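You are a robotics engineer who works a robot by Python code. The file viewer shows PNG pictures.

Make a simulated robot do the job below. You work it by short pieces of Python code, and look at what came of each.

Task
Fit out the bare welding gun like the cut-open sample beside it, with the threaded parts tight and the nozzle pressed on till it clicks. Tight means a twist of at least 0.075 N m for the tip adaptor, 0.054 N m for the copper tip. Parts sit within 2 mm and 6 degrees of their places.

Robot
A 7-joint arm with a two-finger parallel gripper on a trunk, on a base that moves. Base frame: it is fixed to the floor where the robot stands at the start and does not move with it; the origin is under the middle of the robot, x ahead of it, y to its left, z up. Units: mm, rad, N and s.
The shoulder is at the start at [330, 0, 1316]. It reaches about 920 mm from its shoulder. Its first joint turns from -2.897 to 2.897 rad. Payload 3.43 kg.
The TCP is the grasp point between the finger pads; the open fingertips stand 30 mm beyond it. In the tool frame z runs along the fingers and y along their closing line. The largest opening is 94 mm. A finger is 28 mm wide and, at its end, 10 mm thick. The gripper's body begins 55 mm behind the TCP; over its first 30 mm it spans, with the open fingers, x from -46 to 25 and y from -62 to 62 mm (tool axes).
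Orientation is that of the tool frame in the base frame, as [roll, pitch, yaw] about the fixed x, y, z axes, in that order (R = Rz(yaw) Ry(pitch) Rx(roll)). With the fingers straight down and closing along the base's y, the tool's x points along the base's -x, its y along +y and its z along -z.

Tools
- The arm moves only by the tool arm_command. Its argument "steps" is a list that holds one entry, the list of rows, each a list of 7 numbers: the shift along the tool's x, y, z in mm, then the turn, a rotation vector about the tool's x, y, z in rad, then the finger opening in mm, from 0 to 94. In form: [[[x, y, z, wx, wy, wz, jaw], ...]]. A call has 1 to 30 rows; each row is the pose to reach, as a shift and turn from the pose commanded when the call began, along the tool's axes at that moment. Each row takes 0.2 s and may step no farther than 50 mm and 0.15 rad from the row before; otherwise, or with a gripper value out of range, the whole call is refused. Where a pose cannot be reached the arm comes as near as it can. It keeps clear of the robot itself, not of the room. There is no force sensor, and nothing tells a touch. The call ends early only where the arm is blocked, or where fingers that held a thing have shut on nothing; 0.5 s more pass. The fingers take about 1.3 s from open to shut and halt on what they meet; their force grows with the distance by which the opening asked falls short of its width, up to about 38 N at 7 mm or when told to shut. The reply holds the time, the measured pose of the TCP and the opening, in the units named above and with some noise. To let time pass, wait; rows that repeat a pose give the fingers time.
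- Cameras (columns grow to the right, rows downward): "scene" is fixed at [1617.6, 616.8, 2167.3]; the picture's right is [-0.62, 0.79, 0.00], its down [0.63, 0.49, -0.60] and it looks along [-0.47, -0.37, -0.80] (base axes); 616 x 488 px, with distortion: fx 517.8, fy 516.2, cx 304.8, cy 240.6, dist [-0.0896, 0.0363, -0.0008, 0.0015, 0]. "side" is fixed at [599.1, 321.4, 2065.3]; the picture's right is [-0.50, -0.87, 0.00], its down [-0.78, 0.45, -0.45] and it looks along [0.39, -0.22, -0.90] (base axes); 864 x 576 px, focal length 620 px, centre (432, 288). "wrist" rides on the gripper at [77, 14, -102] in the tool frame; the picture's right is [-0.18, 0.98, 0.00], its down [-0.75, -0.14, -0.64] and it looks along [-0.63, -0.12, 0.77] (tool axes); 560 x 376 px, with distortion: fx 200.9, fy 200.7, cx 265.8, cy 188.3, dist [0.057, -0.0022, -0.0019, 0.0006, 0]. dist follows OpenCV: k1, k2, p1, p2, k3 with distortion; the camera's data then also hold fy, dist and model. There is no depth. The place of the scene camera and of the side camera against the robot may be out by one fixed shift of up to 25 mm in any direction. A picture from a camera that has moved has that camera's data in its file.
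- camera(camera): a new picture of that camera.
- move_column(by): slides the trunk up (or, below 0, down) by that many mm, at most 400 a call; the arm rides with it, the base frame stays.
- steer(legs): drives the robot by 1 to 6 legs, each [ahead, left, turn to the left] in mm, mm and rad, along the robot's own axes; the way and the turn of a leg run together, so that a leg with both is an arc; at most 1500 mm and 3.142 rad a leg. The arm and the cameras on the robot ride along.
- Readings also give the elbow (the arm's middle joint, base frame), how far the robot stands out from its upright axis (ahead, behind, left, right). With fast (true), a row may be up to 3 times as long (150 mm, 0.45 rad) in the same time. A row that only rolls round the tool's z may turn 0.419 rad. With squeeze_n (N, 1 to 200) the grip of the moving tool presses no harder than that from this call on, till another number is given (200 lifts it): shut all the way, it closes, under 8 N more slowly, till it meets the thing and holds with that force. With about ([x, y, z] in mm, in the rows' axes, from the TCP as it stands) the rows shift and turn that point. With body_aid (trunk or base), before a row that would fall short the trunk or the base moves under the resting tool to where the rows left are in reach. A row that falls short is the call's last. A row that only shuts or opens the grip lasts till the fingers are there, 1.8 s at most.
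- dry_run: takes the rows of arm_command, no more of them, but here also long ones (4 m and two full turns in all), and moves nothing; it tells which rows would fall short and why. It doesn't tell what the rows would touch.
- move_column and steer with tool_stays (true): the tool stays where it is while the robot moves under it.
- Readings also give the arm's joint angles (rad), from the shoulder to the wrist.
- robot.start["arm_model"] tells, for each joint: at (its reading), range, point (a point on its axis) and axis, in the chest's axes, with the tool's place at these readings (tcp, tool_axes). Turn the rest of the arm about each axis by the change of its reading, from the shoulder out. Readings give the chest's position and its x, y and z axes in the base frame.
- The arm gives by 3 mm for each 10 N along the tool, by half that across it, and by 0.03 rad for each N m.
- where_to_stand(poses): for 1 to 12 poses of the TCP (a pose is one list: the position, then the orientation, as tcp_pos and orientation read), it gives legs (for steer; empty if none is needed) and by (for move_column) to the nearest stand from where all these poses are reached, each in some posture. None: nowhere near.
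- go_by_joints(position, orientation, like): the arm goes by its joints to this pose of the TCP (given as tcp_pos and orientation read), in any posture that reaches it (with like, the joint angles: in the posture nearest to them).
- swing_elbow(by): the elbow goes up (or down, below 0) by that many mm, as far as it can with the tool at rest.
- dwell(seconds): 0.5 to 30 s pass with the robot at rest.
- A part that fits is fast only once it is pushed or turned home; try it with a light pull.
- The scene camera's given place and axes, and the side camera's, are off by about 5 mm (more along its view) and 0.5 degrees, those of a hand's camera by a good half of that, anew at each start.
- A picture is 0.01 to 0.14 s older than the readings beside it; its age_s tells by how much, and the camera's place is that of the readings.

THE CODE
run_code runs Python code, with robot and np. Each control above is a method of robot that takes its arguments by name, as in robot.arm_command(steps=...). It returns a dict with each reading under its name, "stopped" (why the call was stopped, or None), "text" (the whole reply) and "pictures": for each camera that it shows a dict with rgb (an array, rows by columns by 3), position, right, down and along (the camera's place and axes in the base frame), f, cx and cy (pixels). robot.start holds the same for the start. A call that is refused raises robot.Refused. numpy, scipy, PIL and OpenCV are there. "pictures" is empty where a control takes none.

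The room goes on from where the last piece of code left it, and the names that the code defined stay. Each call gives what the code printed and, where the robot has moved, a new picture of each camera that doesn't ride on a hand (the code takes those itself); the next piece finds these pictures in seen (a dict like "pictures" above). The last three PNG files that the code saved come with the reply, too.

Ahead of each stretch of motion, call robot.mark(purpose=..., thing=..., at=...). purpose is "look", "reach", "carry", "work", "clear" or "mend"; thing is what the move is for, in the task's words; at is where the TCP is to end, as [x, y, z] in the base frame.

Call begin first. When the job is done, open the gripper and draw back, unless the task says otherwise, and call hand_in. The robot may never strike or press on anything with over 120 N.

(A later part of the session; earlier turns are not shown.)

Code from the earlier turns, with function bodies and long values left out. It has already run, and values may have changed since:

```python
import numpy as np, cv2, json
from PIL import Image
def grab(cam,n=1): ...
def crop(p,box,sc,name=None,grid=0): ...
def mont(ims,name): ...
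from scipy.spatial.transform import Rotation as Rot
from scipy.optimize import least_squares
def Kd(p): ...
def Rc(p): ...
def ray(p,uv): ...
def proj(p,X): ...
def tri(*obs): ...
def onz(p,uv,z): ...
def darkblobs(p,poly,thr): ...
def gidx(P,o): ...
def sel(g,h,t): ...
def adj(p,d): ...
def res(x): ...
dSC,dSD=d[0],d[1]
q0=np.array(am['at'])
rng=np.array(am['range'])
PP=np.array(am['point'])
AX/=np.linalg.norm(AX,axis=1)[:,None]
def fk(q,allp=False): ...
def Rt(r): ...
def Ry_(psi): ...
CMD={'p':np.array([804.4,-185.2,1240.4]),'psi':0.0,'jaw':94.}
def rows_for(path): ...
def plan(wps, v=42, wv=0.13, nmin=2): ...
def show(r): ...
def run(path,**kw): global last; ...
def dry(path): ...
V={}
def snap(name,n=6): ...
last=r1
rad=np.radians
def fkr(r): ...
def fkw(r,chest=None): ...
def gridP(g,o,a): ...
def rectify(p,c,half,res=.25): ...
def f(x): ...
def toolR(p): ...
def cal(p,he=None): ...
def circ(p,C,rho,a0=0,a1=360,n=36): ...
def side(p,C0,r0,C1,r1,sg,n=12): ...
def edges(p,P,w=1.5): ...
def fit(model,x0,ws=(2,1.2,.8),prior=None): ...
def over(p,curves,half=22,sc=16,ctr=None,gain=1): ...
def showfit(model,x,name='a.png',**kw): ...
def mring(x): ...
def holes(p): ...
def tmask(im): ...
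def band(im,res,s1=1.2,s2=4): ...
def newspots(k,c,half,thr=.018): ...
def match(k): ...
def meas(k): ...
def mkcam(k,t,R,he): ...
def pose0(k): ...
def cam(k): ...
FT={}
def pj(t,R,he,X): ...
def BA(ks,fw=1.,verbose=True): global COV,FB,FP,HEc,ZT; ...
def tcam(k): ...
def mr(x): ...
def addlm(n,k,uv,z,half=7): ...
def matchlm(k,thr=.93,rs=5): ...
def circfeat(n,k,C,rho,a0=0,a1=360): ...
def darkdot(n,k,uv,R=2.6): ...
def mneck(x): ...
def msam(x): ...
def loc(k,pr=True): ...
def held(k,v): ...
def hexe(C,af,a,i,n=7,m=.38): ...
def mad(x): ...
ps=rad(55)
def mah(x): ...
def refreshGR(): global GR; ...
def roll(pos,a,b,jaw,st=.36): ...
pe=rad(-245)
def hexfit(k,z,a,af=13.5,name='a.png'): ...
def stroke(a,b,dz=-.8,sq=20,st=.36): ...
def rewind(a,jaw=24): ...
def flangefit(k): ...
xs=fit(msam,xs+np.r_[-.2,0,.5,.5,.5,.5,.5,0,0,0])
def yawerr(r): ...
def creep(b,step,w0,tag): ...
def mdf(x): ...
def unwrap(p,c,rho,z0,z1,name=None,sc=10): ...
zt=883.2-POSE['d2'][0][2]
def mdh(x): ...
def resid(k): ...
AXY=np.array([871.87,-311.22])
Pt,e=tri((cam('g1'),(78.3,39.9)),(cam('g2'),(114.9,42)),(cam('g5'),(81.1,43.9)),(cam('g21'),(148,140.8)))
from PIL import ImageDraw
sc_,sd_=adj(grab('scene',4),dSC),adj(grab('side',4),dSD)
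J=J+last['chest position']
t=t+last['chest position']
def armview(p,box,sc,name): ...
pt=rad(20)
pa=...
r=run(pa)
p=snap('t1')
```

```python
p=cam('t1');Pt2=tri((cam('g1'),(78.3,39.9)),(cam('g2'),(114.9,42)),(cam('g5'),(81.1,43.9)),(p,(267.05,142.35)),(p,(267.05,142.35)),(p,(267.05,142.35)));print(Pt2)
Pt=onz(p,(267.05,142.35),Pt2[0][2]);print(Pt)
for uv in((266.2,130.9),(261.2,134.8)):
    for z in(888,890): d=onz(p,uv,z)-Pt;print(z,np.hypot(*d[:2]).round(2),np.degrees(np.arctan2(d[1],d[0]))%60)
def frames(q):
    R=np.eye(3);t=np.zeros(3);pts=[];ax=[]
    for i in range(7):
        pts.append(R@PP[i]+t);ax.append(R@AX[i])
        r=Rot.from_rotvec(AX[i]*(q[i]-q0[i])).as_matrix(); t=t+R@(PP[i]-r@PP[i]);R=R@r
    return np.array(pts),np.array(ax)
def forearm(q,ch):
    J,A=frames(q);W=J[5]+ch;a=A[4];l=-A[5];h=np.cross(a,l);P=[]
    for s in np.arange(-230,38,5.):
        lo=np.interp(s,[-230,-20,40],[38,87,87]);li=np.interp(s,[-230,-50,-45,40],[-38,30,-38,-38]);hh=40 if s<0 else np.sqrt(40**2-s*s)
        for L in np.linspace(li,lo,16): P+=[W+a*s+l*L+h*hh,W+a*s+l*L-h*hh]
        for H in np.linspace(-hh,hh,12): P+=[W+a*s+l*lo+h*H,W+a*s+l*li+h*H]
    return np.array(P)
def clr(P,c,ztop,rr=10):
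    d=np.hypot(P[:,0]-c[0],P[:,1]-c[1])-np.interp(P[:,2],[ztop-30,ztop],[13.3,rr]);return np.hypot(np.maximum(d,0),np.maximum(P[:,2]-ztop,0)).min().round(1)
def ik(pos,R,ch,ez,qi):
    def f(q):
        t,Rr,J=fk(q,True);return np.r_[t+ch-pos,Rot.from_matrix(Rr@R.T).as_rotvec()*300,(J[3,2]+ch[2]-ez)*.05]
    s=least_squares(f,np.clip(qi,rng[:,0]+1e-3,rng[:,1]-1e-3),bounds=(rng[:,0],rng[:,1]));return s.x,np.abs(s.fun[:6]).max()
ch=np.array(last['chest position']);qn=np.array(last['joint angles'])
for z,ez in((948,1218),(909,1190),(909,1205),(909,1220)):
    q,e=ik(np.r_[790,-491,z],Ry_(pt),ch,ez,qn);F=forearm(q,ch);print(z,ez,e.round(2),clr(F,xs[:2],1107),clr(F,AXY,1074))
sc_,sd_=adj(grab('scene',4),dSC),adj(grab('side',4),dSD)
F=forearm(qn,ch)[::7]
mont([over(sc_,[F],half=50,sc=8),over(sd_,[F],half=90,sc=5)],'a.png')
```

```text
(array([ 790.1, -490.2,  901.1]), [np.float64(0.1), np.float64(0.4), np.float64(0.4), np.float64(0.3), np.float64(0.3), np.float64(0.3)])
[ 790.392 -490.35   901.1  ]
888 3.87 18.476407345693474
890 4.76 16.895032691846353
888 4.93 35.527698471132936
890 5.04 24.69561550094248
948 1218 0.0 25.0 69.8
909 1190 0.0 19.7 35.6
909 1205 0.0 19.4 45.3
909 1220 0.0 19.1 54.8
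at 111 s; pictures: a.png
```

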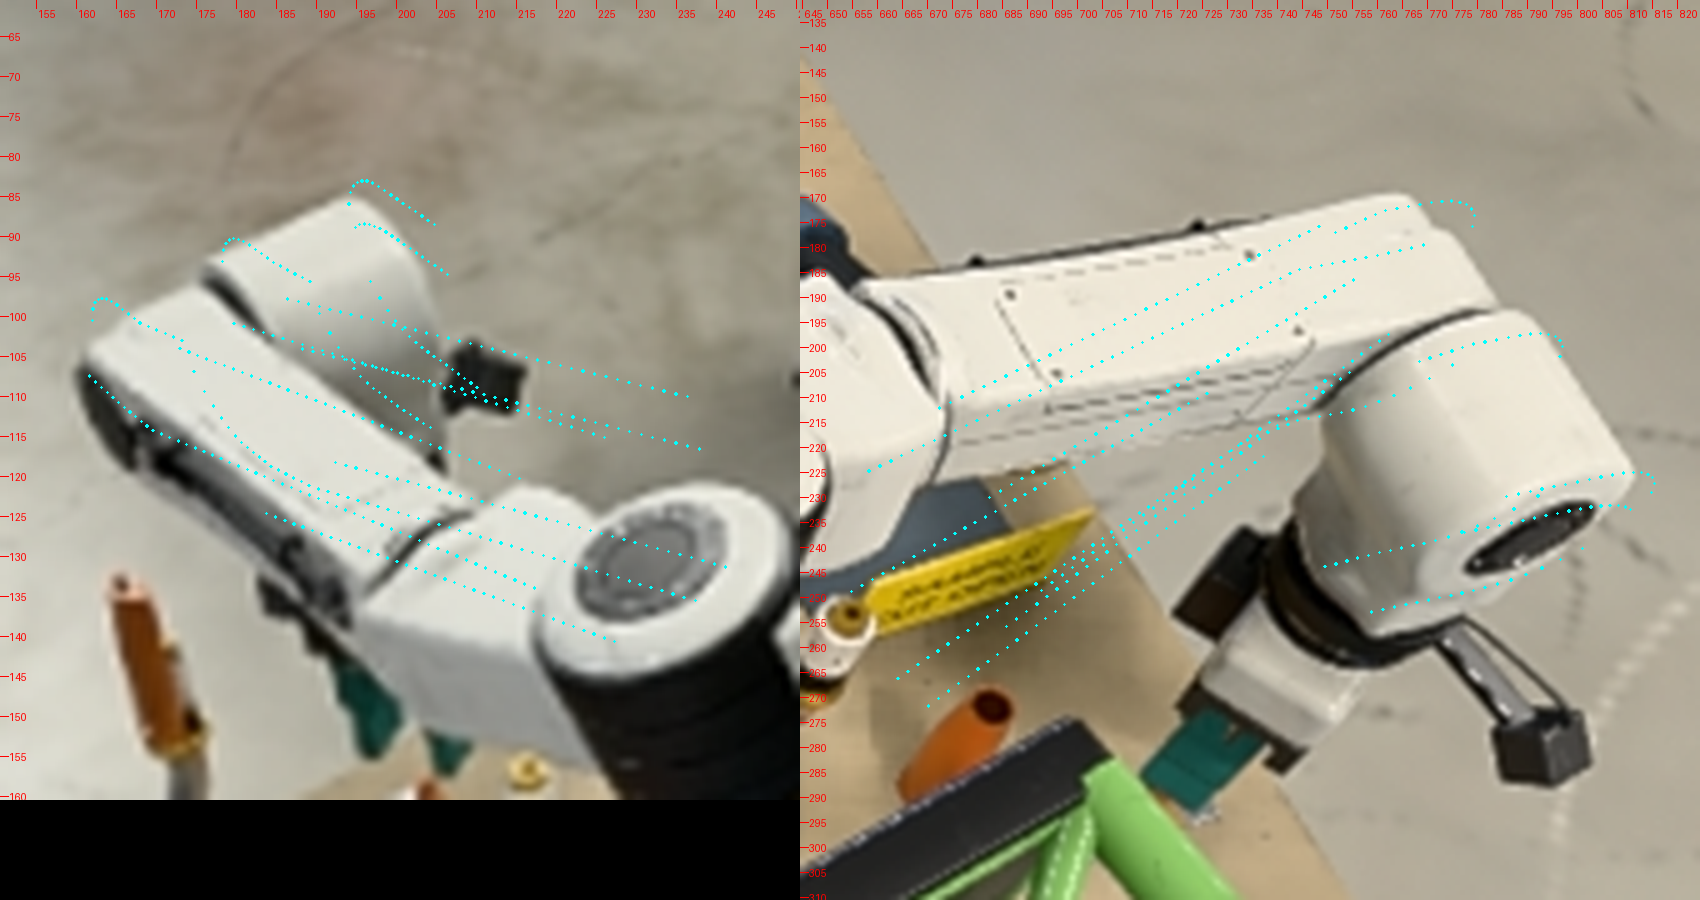

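```python
def forearm(q,ch,edge=False):
    J,A=frames(q);W=J[5]+ch;a=A[4];l=-A[5];h=np.cross(a,l);P=[];H0=33
    for s in np.r_[np.arange(-225,0,5.),H0*np.sin(np.linspace(0,1.57,8))]:
        lo=np.interp(s,[-225,0],[95,92]);li=np.interp(s,[-225,0],[35,38]);hh=H0 if s<0 else np.sqrt(H0**2-s*s)
        for L in np.linspace(li,lo,2 if edge else 12): P+=[W+a*s+l*L+h*hh,W+a*s+l*L-h*hh]
        if not edge:
            for H in np.linspace(-hh,hh,12): P+=[W+a*s+l*lo+h*H,W+a*s+l*li+h*H]
    for t in np.linspace(0,6.28,30):
        for L in np.linspace(-38,38,2 if edge else 10): P.append(W+l*L+40*(a*np.cos(t)+h*np.sin(t)))
    return np.array(P)
for z,ez in((948,1218),(909,1190),(909,1205),(909,1220),(909,1300),(909,1370)):
    q,e=ik(np.r_[790,-491,z],Ry_(pt),ch,ez,qn);F=forearm(q,ch);print(z,ez,e.round(2),clr(F,xs[:2],1107),clr(F,AXY,1074),q.round(2))
F=forearm(qn,ch,True)
mont([over(sc_,[F],half=45,sc=9),over(sd_,[F],half=90,sc=5)],'a.png')
```

```text
948 1218 0.0 24.4 76.9 [ 0.6   1.31  1.65  1.17 -1.36 -1.4  -2.15]
909 1190 0.0 14.8 42.6 [ 0.62  1.23  1.63  1.11 -1.29 -1.37 -2.11]
909 1205 0.0 14.6 52.3 [ 0.63  1.28  1.72  1.1  -1.37 -1.31 -2.13]
909 1220 0.0 14.5 61.8 [ 0.64  1.33  1.81  1.1  -1.46 -1.26 -2.13]
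909 1300 0.0 16.7 107.8 [ 0.77  1.6   2.32  1.12 -1.98 -0.92 -2.09]
909 1370 0.09 18.2 119.6 [ 0.86  1.69  2.57  1.15 -2.27 -0.78 -1.99]
at 111 s; pictures: a.png
```

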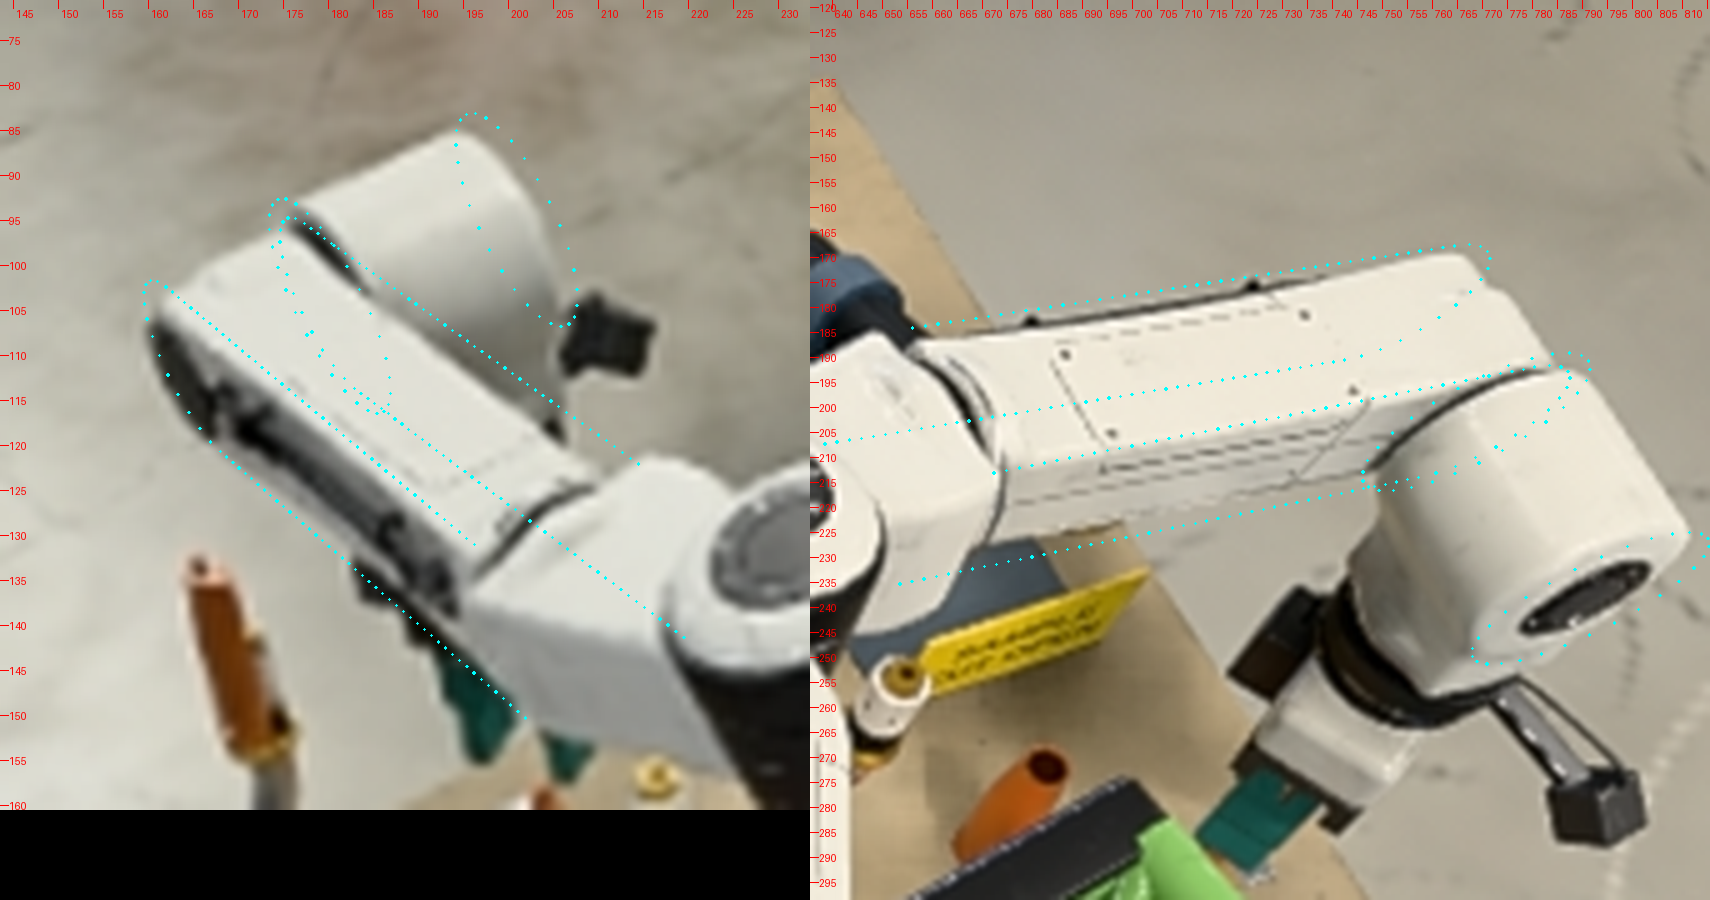

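```python
g=[790.4,-490.55,908.5,pt]
r=run(np.vstack([plan([[*g,26]],v=12),[*g,0]]),squeeze_n=20);print(r['elbow'])
p=snap('t2');loc('t2');crop(p,(240,120,300,185),14,'b.png',grid=5)
```

```text
t 113.8 cmd [ 790.4 -490.6  908.5] psi 20.0 err [-1.3  0.4  1.1] [ 0.004 -0.002 -0.003] w 8.6 q [0.62, 1.248, 1.663, 1.107, -1.319, -1.353, -2.119] chest [617.4, 50.8, 1318.0] stopped None
[882.0, -181.6, 1196.8]
t2 n 0 rms 0.0 tcp [ 789.45 -489.73  910.19] vs cmd [-0.95  0.82  1.69] vs read [0. 0. 0.] tilt [ 3.9 -0.6 -2.3]
at 114 s; pictures: scene, side, b.png
```

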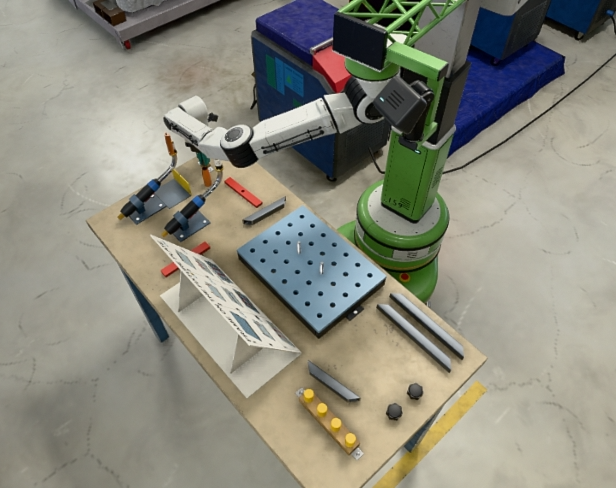

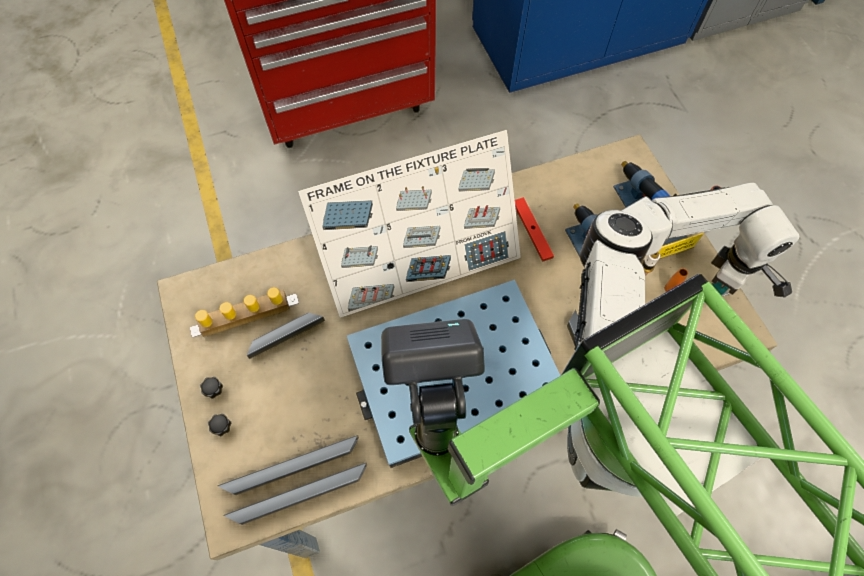

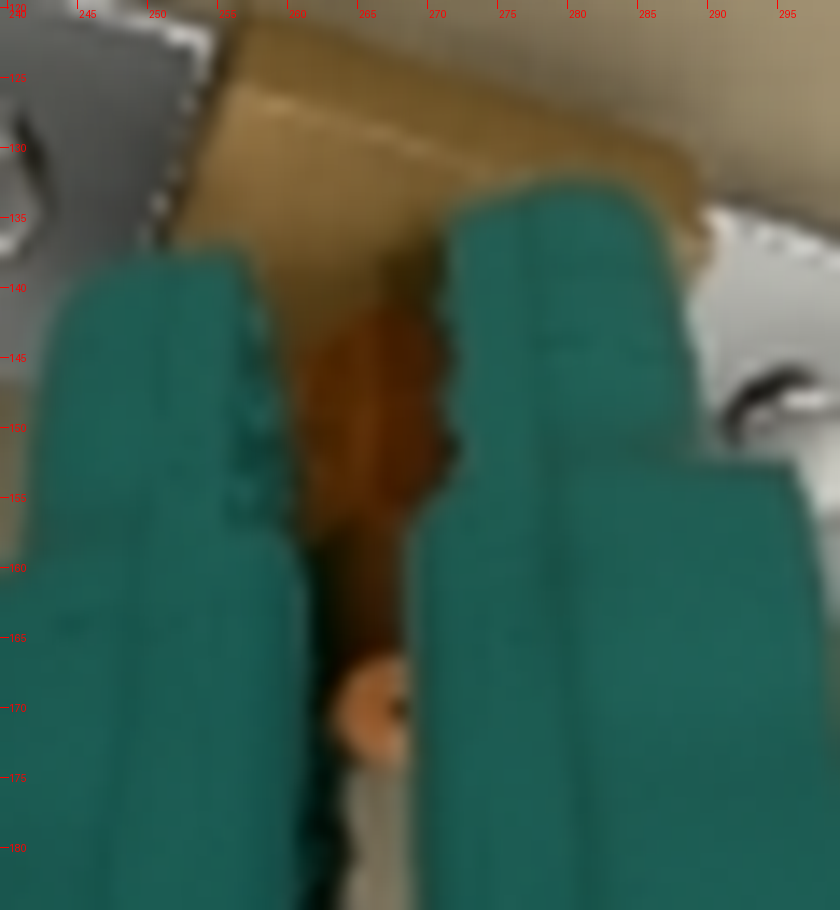

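```python
print(onz(tcam('t2'),(268,170.1),-9.0))
robot.mark(purpose='carry',thing='copper tip',at=[871.9,-311.2,1116])
pa=plan([[790.2,-490.5,975,pt,0],[797,-468,1075,rad(30),0],[838,-380,1148,rad(47),0],[871.6,-311.5,1134,ps,0]],v=36)
pa=np.vstack([[790.4,-490.55,913,pt,0],pa]);print(pa[:4]);dry(pa)
r=run(pa)
p=snap('t3');loc('t3');crop(p,(240,95,300,185),13,'b.png',grid=5)
sc_,sd_=adj(grab('scene',6),dSC),adj(grab('side',6),dSD)
mont([over(q,[np.array([[*AXY,z] for z in(1028,1043,1073,1085,1095)])],half=22,sc=18) for q in(sc_,sd_)],'a.png')
```

```text
[ 0.873  0.257 -9.   ]
[[ 790.4   -490.55   913.       0.349    0.   ]
 [ 790.304 -490.548  921.637    0.349    0.   ]
 [ 790.214 -490.532  947.912    0.349    0.   ]
 [ 790.229 -490.389  980.753    0.35     0.   ]]
every row is in reach
t 117.0 cmd [ 871.6 -311.5 1134. ] psi 55.0 err [-0.8  0.5  0.7] [ 0.002  0.006 -0.004] w 8.6 q [0.042, 1.529, 1.464, 1.805, -1.559, -1.682, -2.801] chest [617.8, 50.3, 1314.8] stopped None
t3 n 20 rms 2.3 tcp [ 871.26 -310.58 1135.16] vs cmd [-0.34  0.92  1.16] vs read [0.09 0.09 0.15] tilt [ 0.1  4.8 -4.3]
at 117 s; pictures: scene, side, b.png, a.png
```

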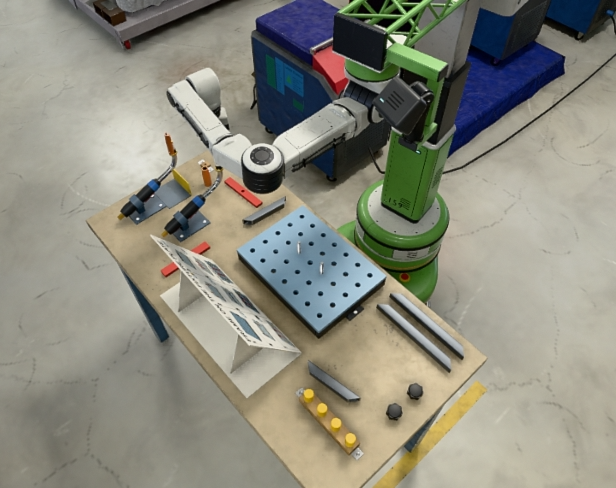

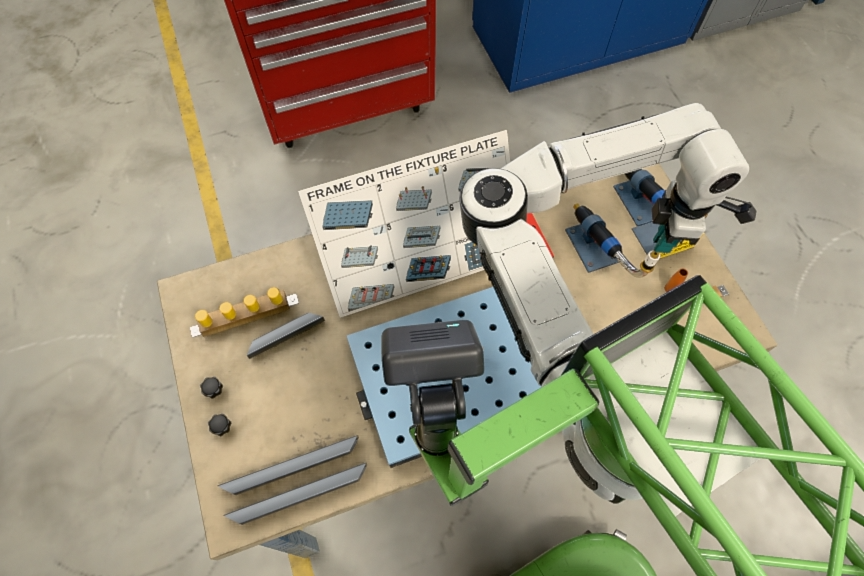

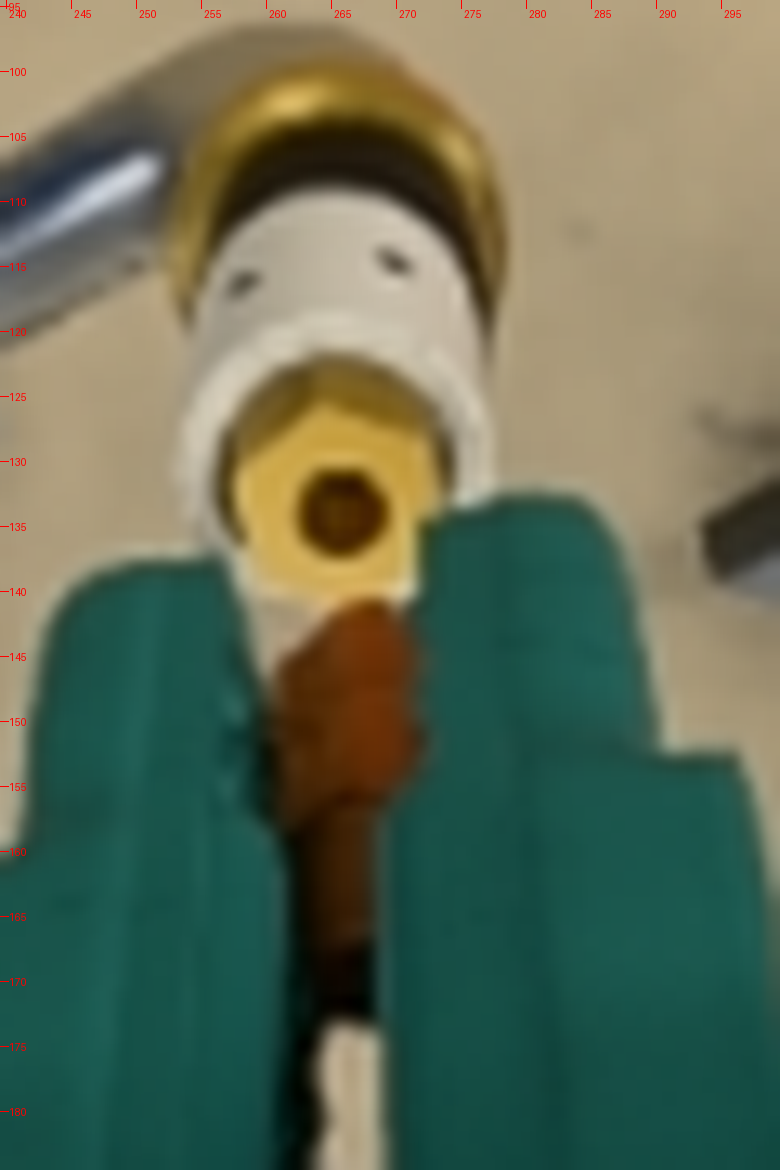

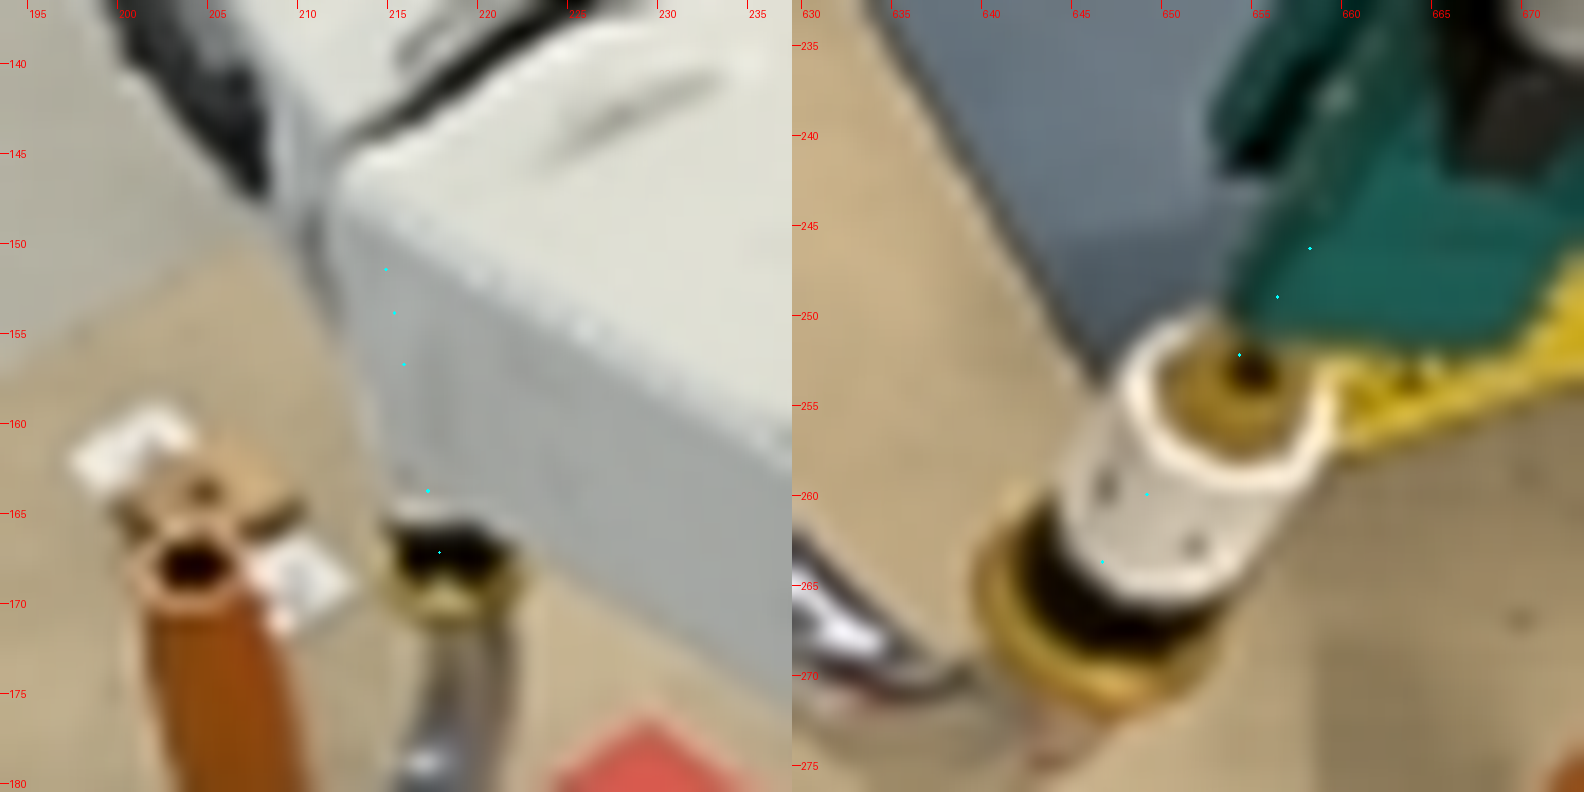

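```python
def tipcurves(p,c,L=8,af=9):
    return [hexe(np.r_[c,-39.2],af,rad(30),i,6,.5) for i in(2,3)]+[hexe(np.r_[c,-19.5],af,rad(30),i,6,.5) for i in(2,3)]+[circ(p,np.r_[c,-9],2.8,n=16),circ(p,np.r_[c,-39.2-L],2.6,-80,80,9)]
mont([over(tcam(k),tipcurves(tcam(k),[.87,.26]),half=22,sc=20,gain=1.8) for k in('t2','t3')],'a.png')
p=cam('t3');xb=fit(lambda x:[(p,circ(p,np.r_[x[:2],1073.3],x[2]))],[*AXY,3.1]);print(held('t3',[.87,.26,-47]))
```

```text
fit [ 871.58 -311.36    3.1 ] rms 0.109 36
[ 871.326 -309.712 1088.158]
at 117 s; pictures: a.png
```

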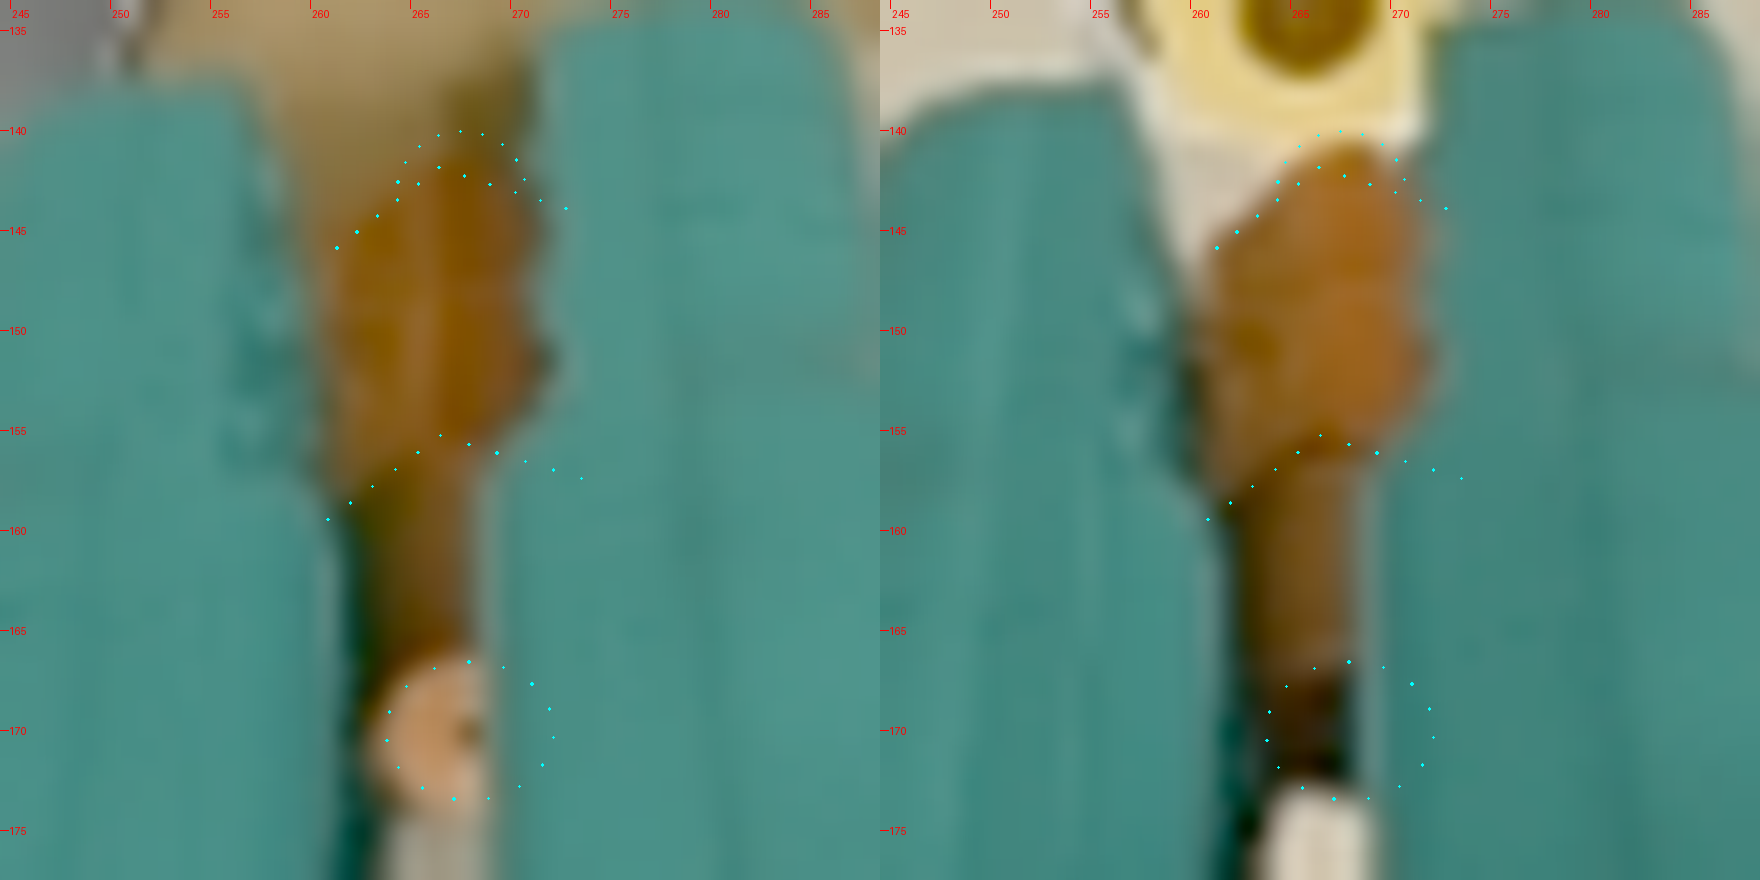

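```python
r=run(plan([[871.95,-312.9,1122,ps,0]],v=10))
p=snap('t4');loc('t4');crop(p,(240,95,300,185),13,'b.png',grid=5);print(held('t4',[.87,.26,-47]))
def dfit(k):
    p=cam(k);return fit(lambda x:[(p,circ(p,np.r_[x[:2],1067.2],7.75,-70,95)),(p,circ(p,np.r_[x[:2],1043.2],10.5,-70,70))],[*AXY])
dfit('t3');dfit('t4')
```

```text
t 117.8 cmd [ 872.  -312.9 1122. ] psi 55.0 err [0.6 0.4 0.6] [ 0.004  0.007 -0.005] w 8.6 q [0.047, 1.511, 1.482, 1.796, -1.538, -1.672, -2.794] chest [617.8, 50.3, 1314.8] stopped None
t4 n 20 rms 3.52 tcp [ 872.61 -312.56 1122.62] vs cmd [0.66 0.34 0.62] vs read [ 0.55 -0.18 -0.12] tilt [ 2.4  4.9 -5.3]
[ 872.67  -311.588 1075.623]
fit [ 871.61 -311.89] rms 0.249 71
fit [ 871.71 -311.67] rms 0.256 71
at 118 s; pictures: scene, side, b.png
```

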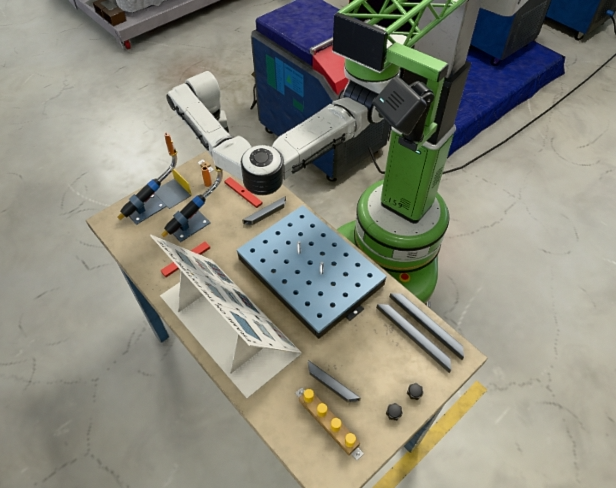

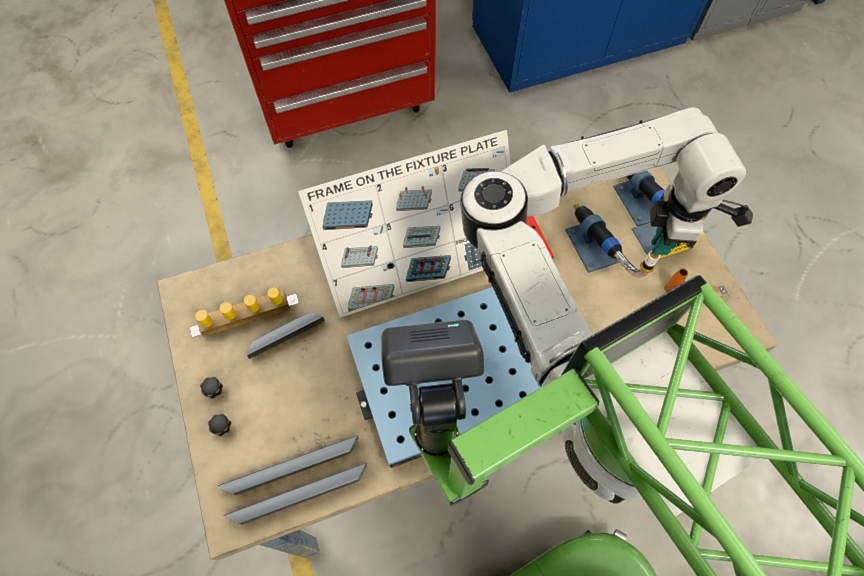

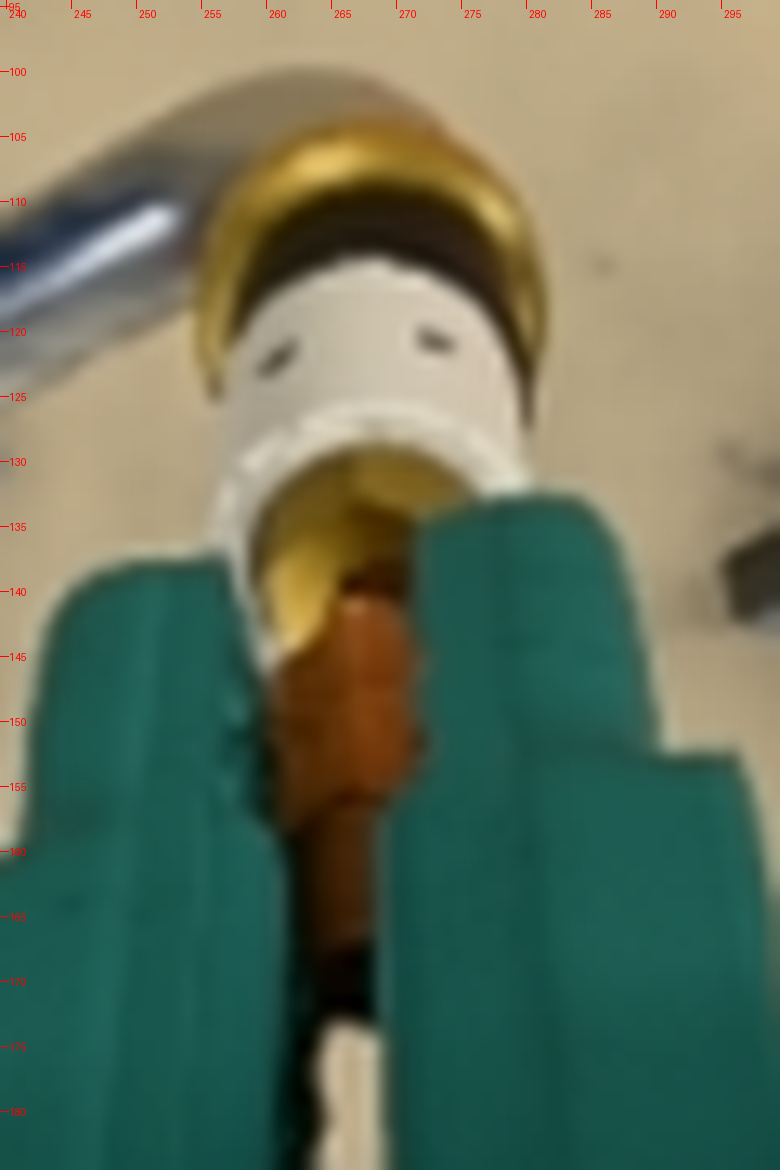

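```python
q=[871.1,-312.5]
r=run([[*q,1121.5,ps,0],[*q,1120,ps,0],[*q,1118,ps,0],[*q,1116,ps,0],[*q,1114,ps,0]])
p=snap('t5');loc('t5');print(held('t5',[.87,.26,-39.2]));dfit('t5')
mont([crop(V[k],(240,95,300,185),12,grid=5) for k in('t4','t5')],'b.png')
```

```text
t 119.1 cmd [ 871.1 -312.5 1114. ] psi 55.0 err [-0.2 -0.1  1.5] [ 0.002  0.003 -0.003] w 8.6 q [0.045, 1.499, 1.491, 1.801, -1.522, -1.665, -2.798] chest [617.8, 50.5, 1314.8] stopped None
t5 n 19 rms 3.29 tcp [ 871.85 -311.92 1115.59] vs cmd [0.75 0.58 1.59] vs read [0.36 0.04 0.16] tilt [ 2.7  3.2 -4.1]
[ 872.014 -310.949 1076.393]
fit [ 871.83 -311.82] rms 0.245 59
at 119 s; pictures: scene, side, b.png
```

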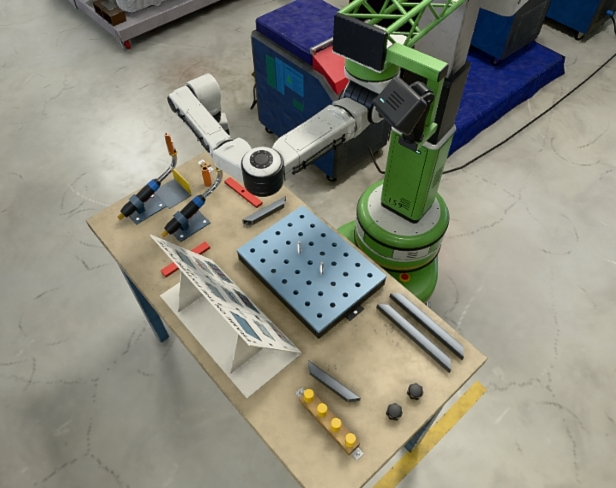

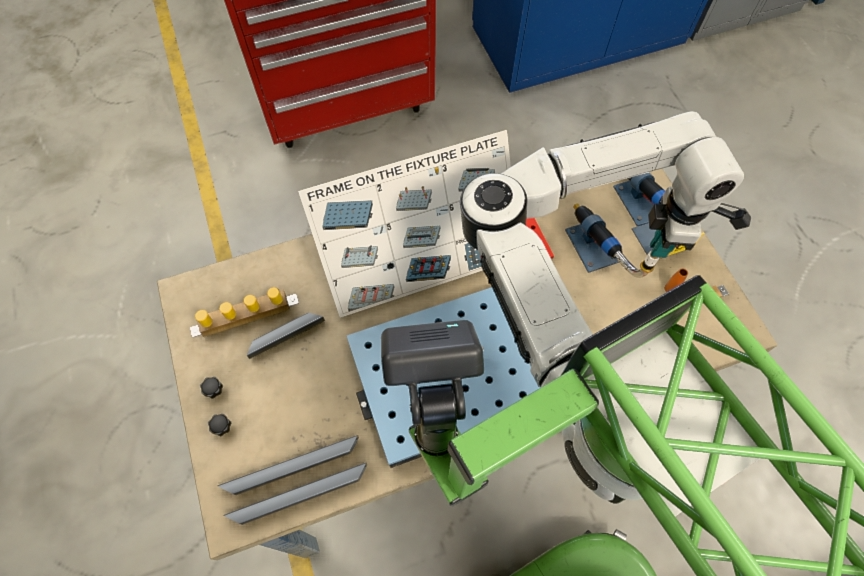

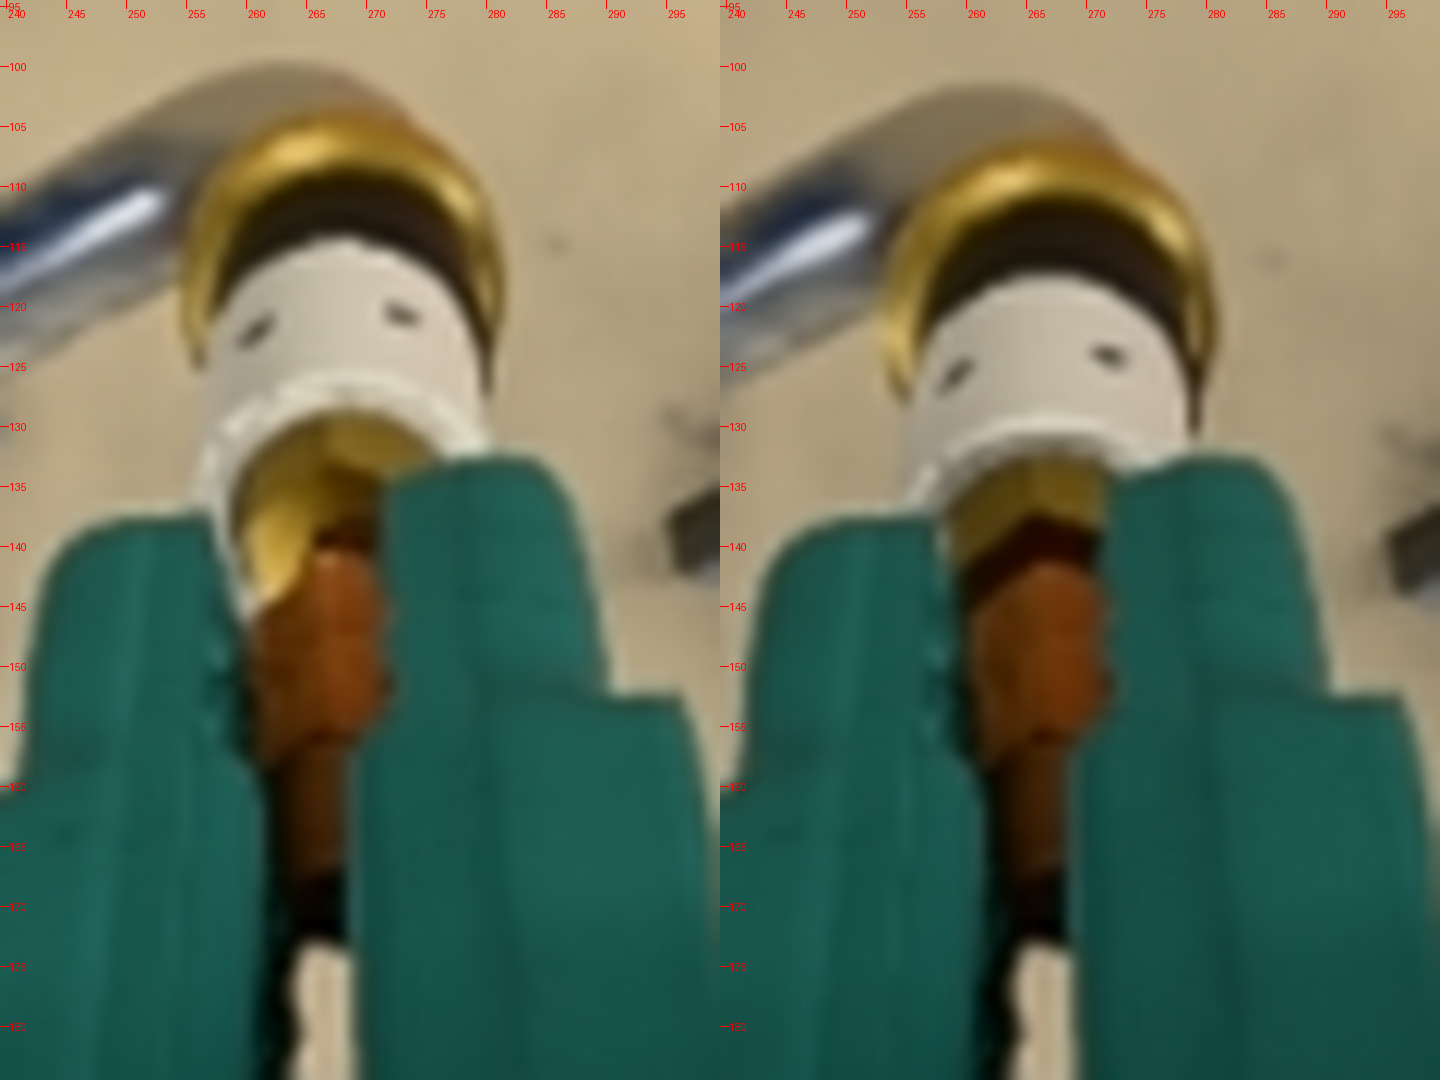

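```python
robot.mark(purpose='work',thing='copper tip',at=[871.8,-311.3,1112])
ab=np.array([-.8,.1,0])
pos=[871.1,-312.2,1112.4]
pa=np.array([[*pos,ps,0]]+roll(pos,ps,pe,0))
try:
    r=robot.arm_command(steps=[[[float(a) for a in row] for row in rows_for(pa)]],about=[float(a) for a in ab])
    CMD.update(p=np.array(pos)+Ry_(ps)@ab-Ry_(pe)@ab,psi=pe);last=r;show(r)
except robot.Refused as e:
    print('refused',e);pos=[871.3,-311.7,1112.4];r=run([[*pos,ps,0]]+roll(pos,ps,pe,0))
p=snap('t6');loc('t6');print(held('t6',[.87,.26,-39.2]),yawerr(r))
mont([crop(V[k],(240,95,300,185),12,grid=5) for k in('t5','t6')],'b.png')
```

```text
t 123.0 cmd [ 871.9 -312.2 1112.4] psi -245.0 err [-1.7  0.3  1.7] [-0.001  0.001  0.002] w 8.6 q [0.04, 1.534, 1.538, 1.803, -1.545, -1.611, 2.433] chest [618.1, 51.2, 1319.3] stopped None
t6 n 18 rms 1.55 tcp [ 871.96 -311.5  1114.24] vs cmd [0.06 0.67 1.84] vs read [ 0.64 -0.2  -0.23] tilt [0.1 0.6 0.8]
[ 871.332 -310.822 1075.043] -0.11757626437586627
at 123 s; pictures: scene, side, b.png
```

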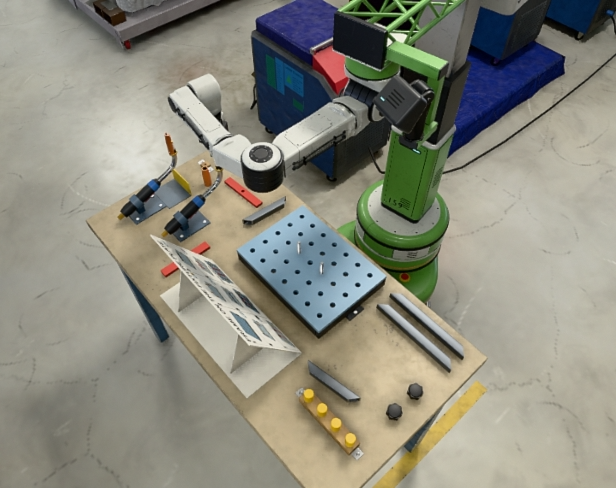

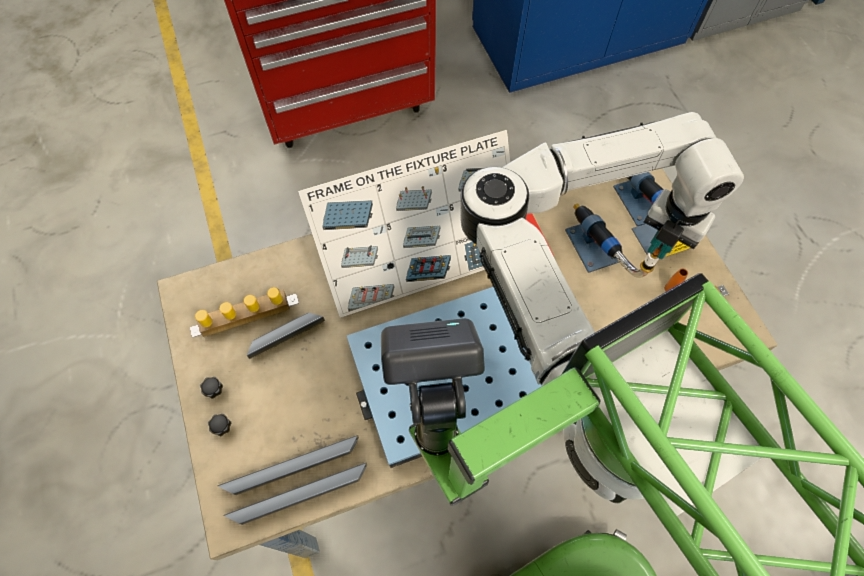

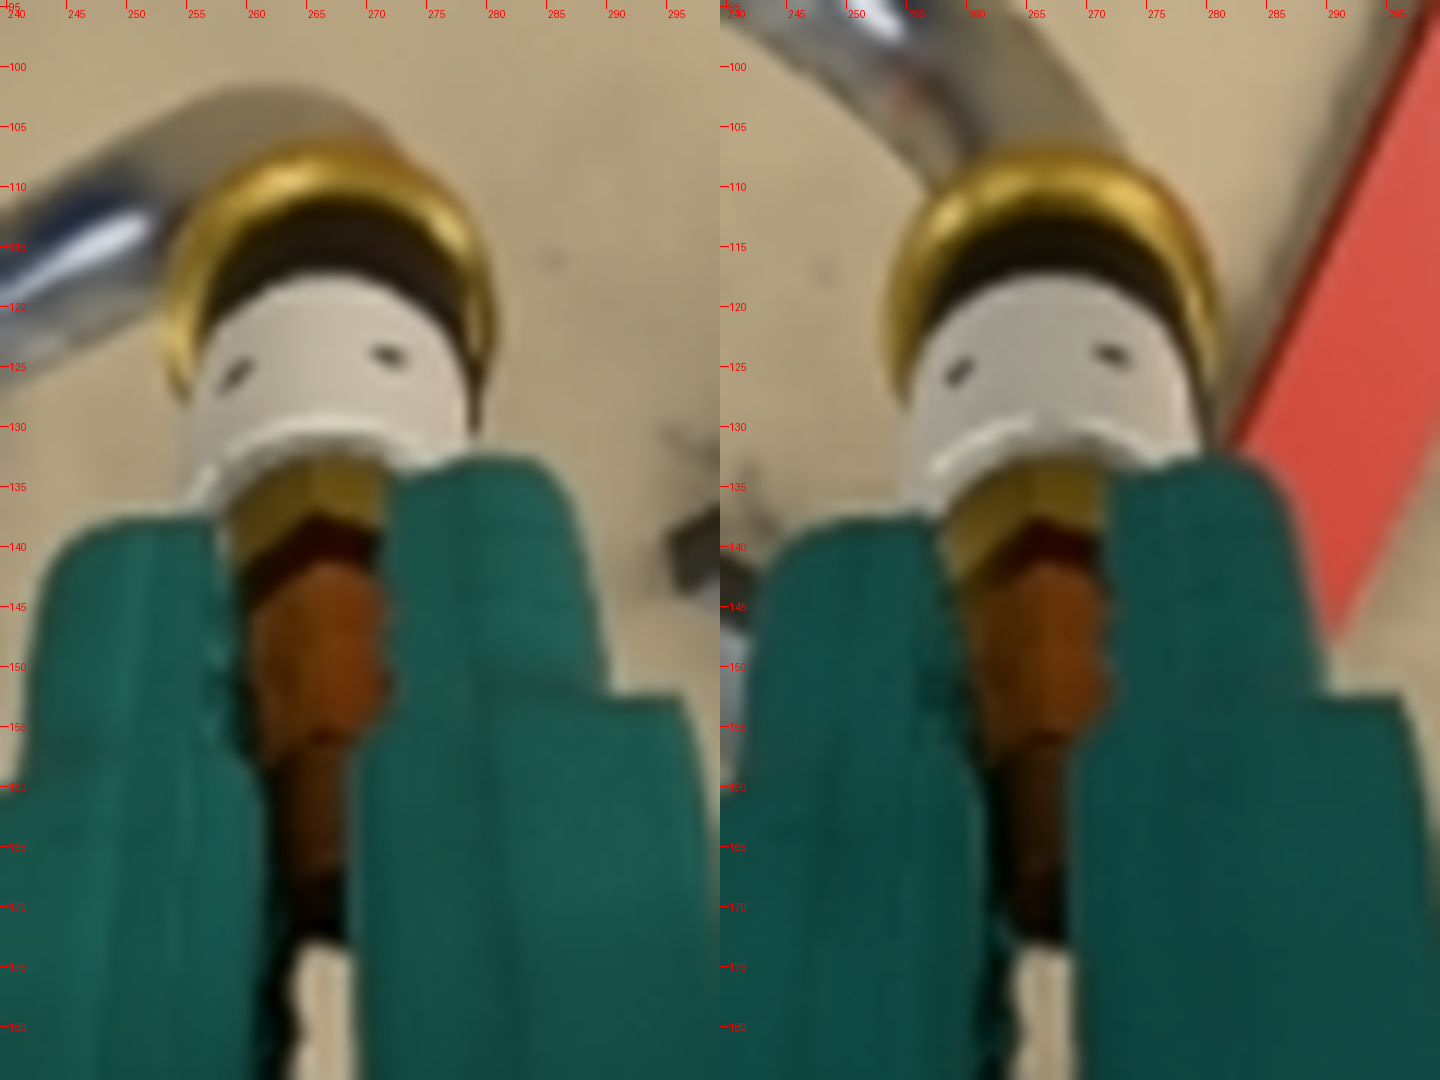

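```python
pos=[871.5,-311.6,1112.4]
r=run([[*CMD['p'],pe,20],[*pos,pe+.13,20]]+roll(pos,pe+.13,ps,20,.41))
def tiptop(k,z=1105.5,name='a.png'):
    p=cam(k);u=proj(p,[*AXY,z])[0];u=darkdot('tt',k,u,2.0);FT.pop('tt')
    o,d=ray(p,u);s=((AXY-o[:2])@d[:2])/(d[:2]@d[:2]);T=o+s*d;print('tip top',T,u)
    a=V[k]['cmd']['psi']+rad(30)
    mont([over(p,[],half=26,sc=16,ctr=u-[0,16],gain=1.4),over(p,[hexe(T-[0,0,h],9.2,a,i,6,.5) for i in(2,3) for h in(10.5,30.2)]+[T[None]],half=26,sc=16,ctr=u-[0,16],gain=1.4)],name);return T
p=snap('t7');loc('t7');T=tiptop('t7')
```

```text
t 127.0 cmd [ 871.5 -311.6 1112.4] psi 55.0 err [-0.1 -1.   0.5] [0.002 0.001 0.003] w 19.6 q [0.044, 1.508, 1.504, 1.805, -1.525, -1.653, -2.806] chest [616.4, 50.1, 1314.2] stopped None
t7 n 18 rms 2.66 tcp [ 871.33 -311.57 1113.  ] vs cmd [-0.17  0.03  0.6 ] vs read [0.61 0.39 0.44] tilt [ 3.  -0.5  0.8]
tip top [ 871.964 -311.313 1106.283] [266.989 171.841]
at 127 s; pictures: scene, side, a.png
```

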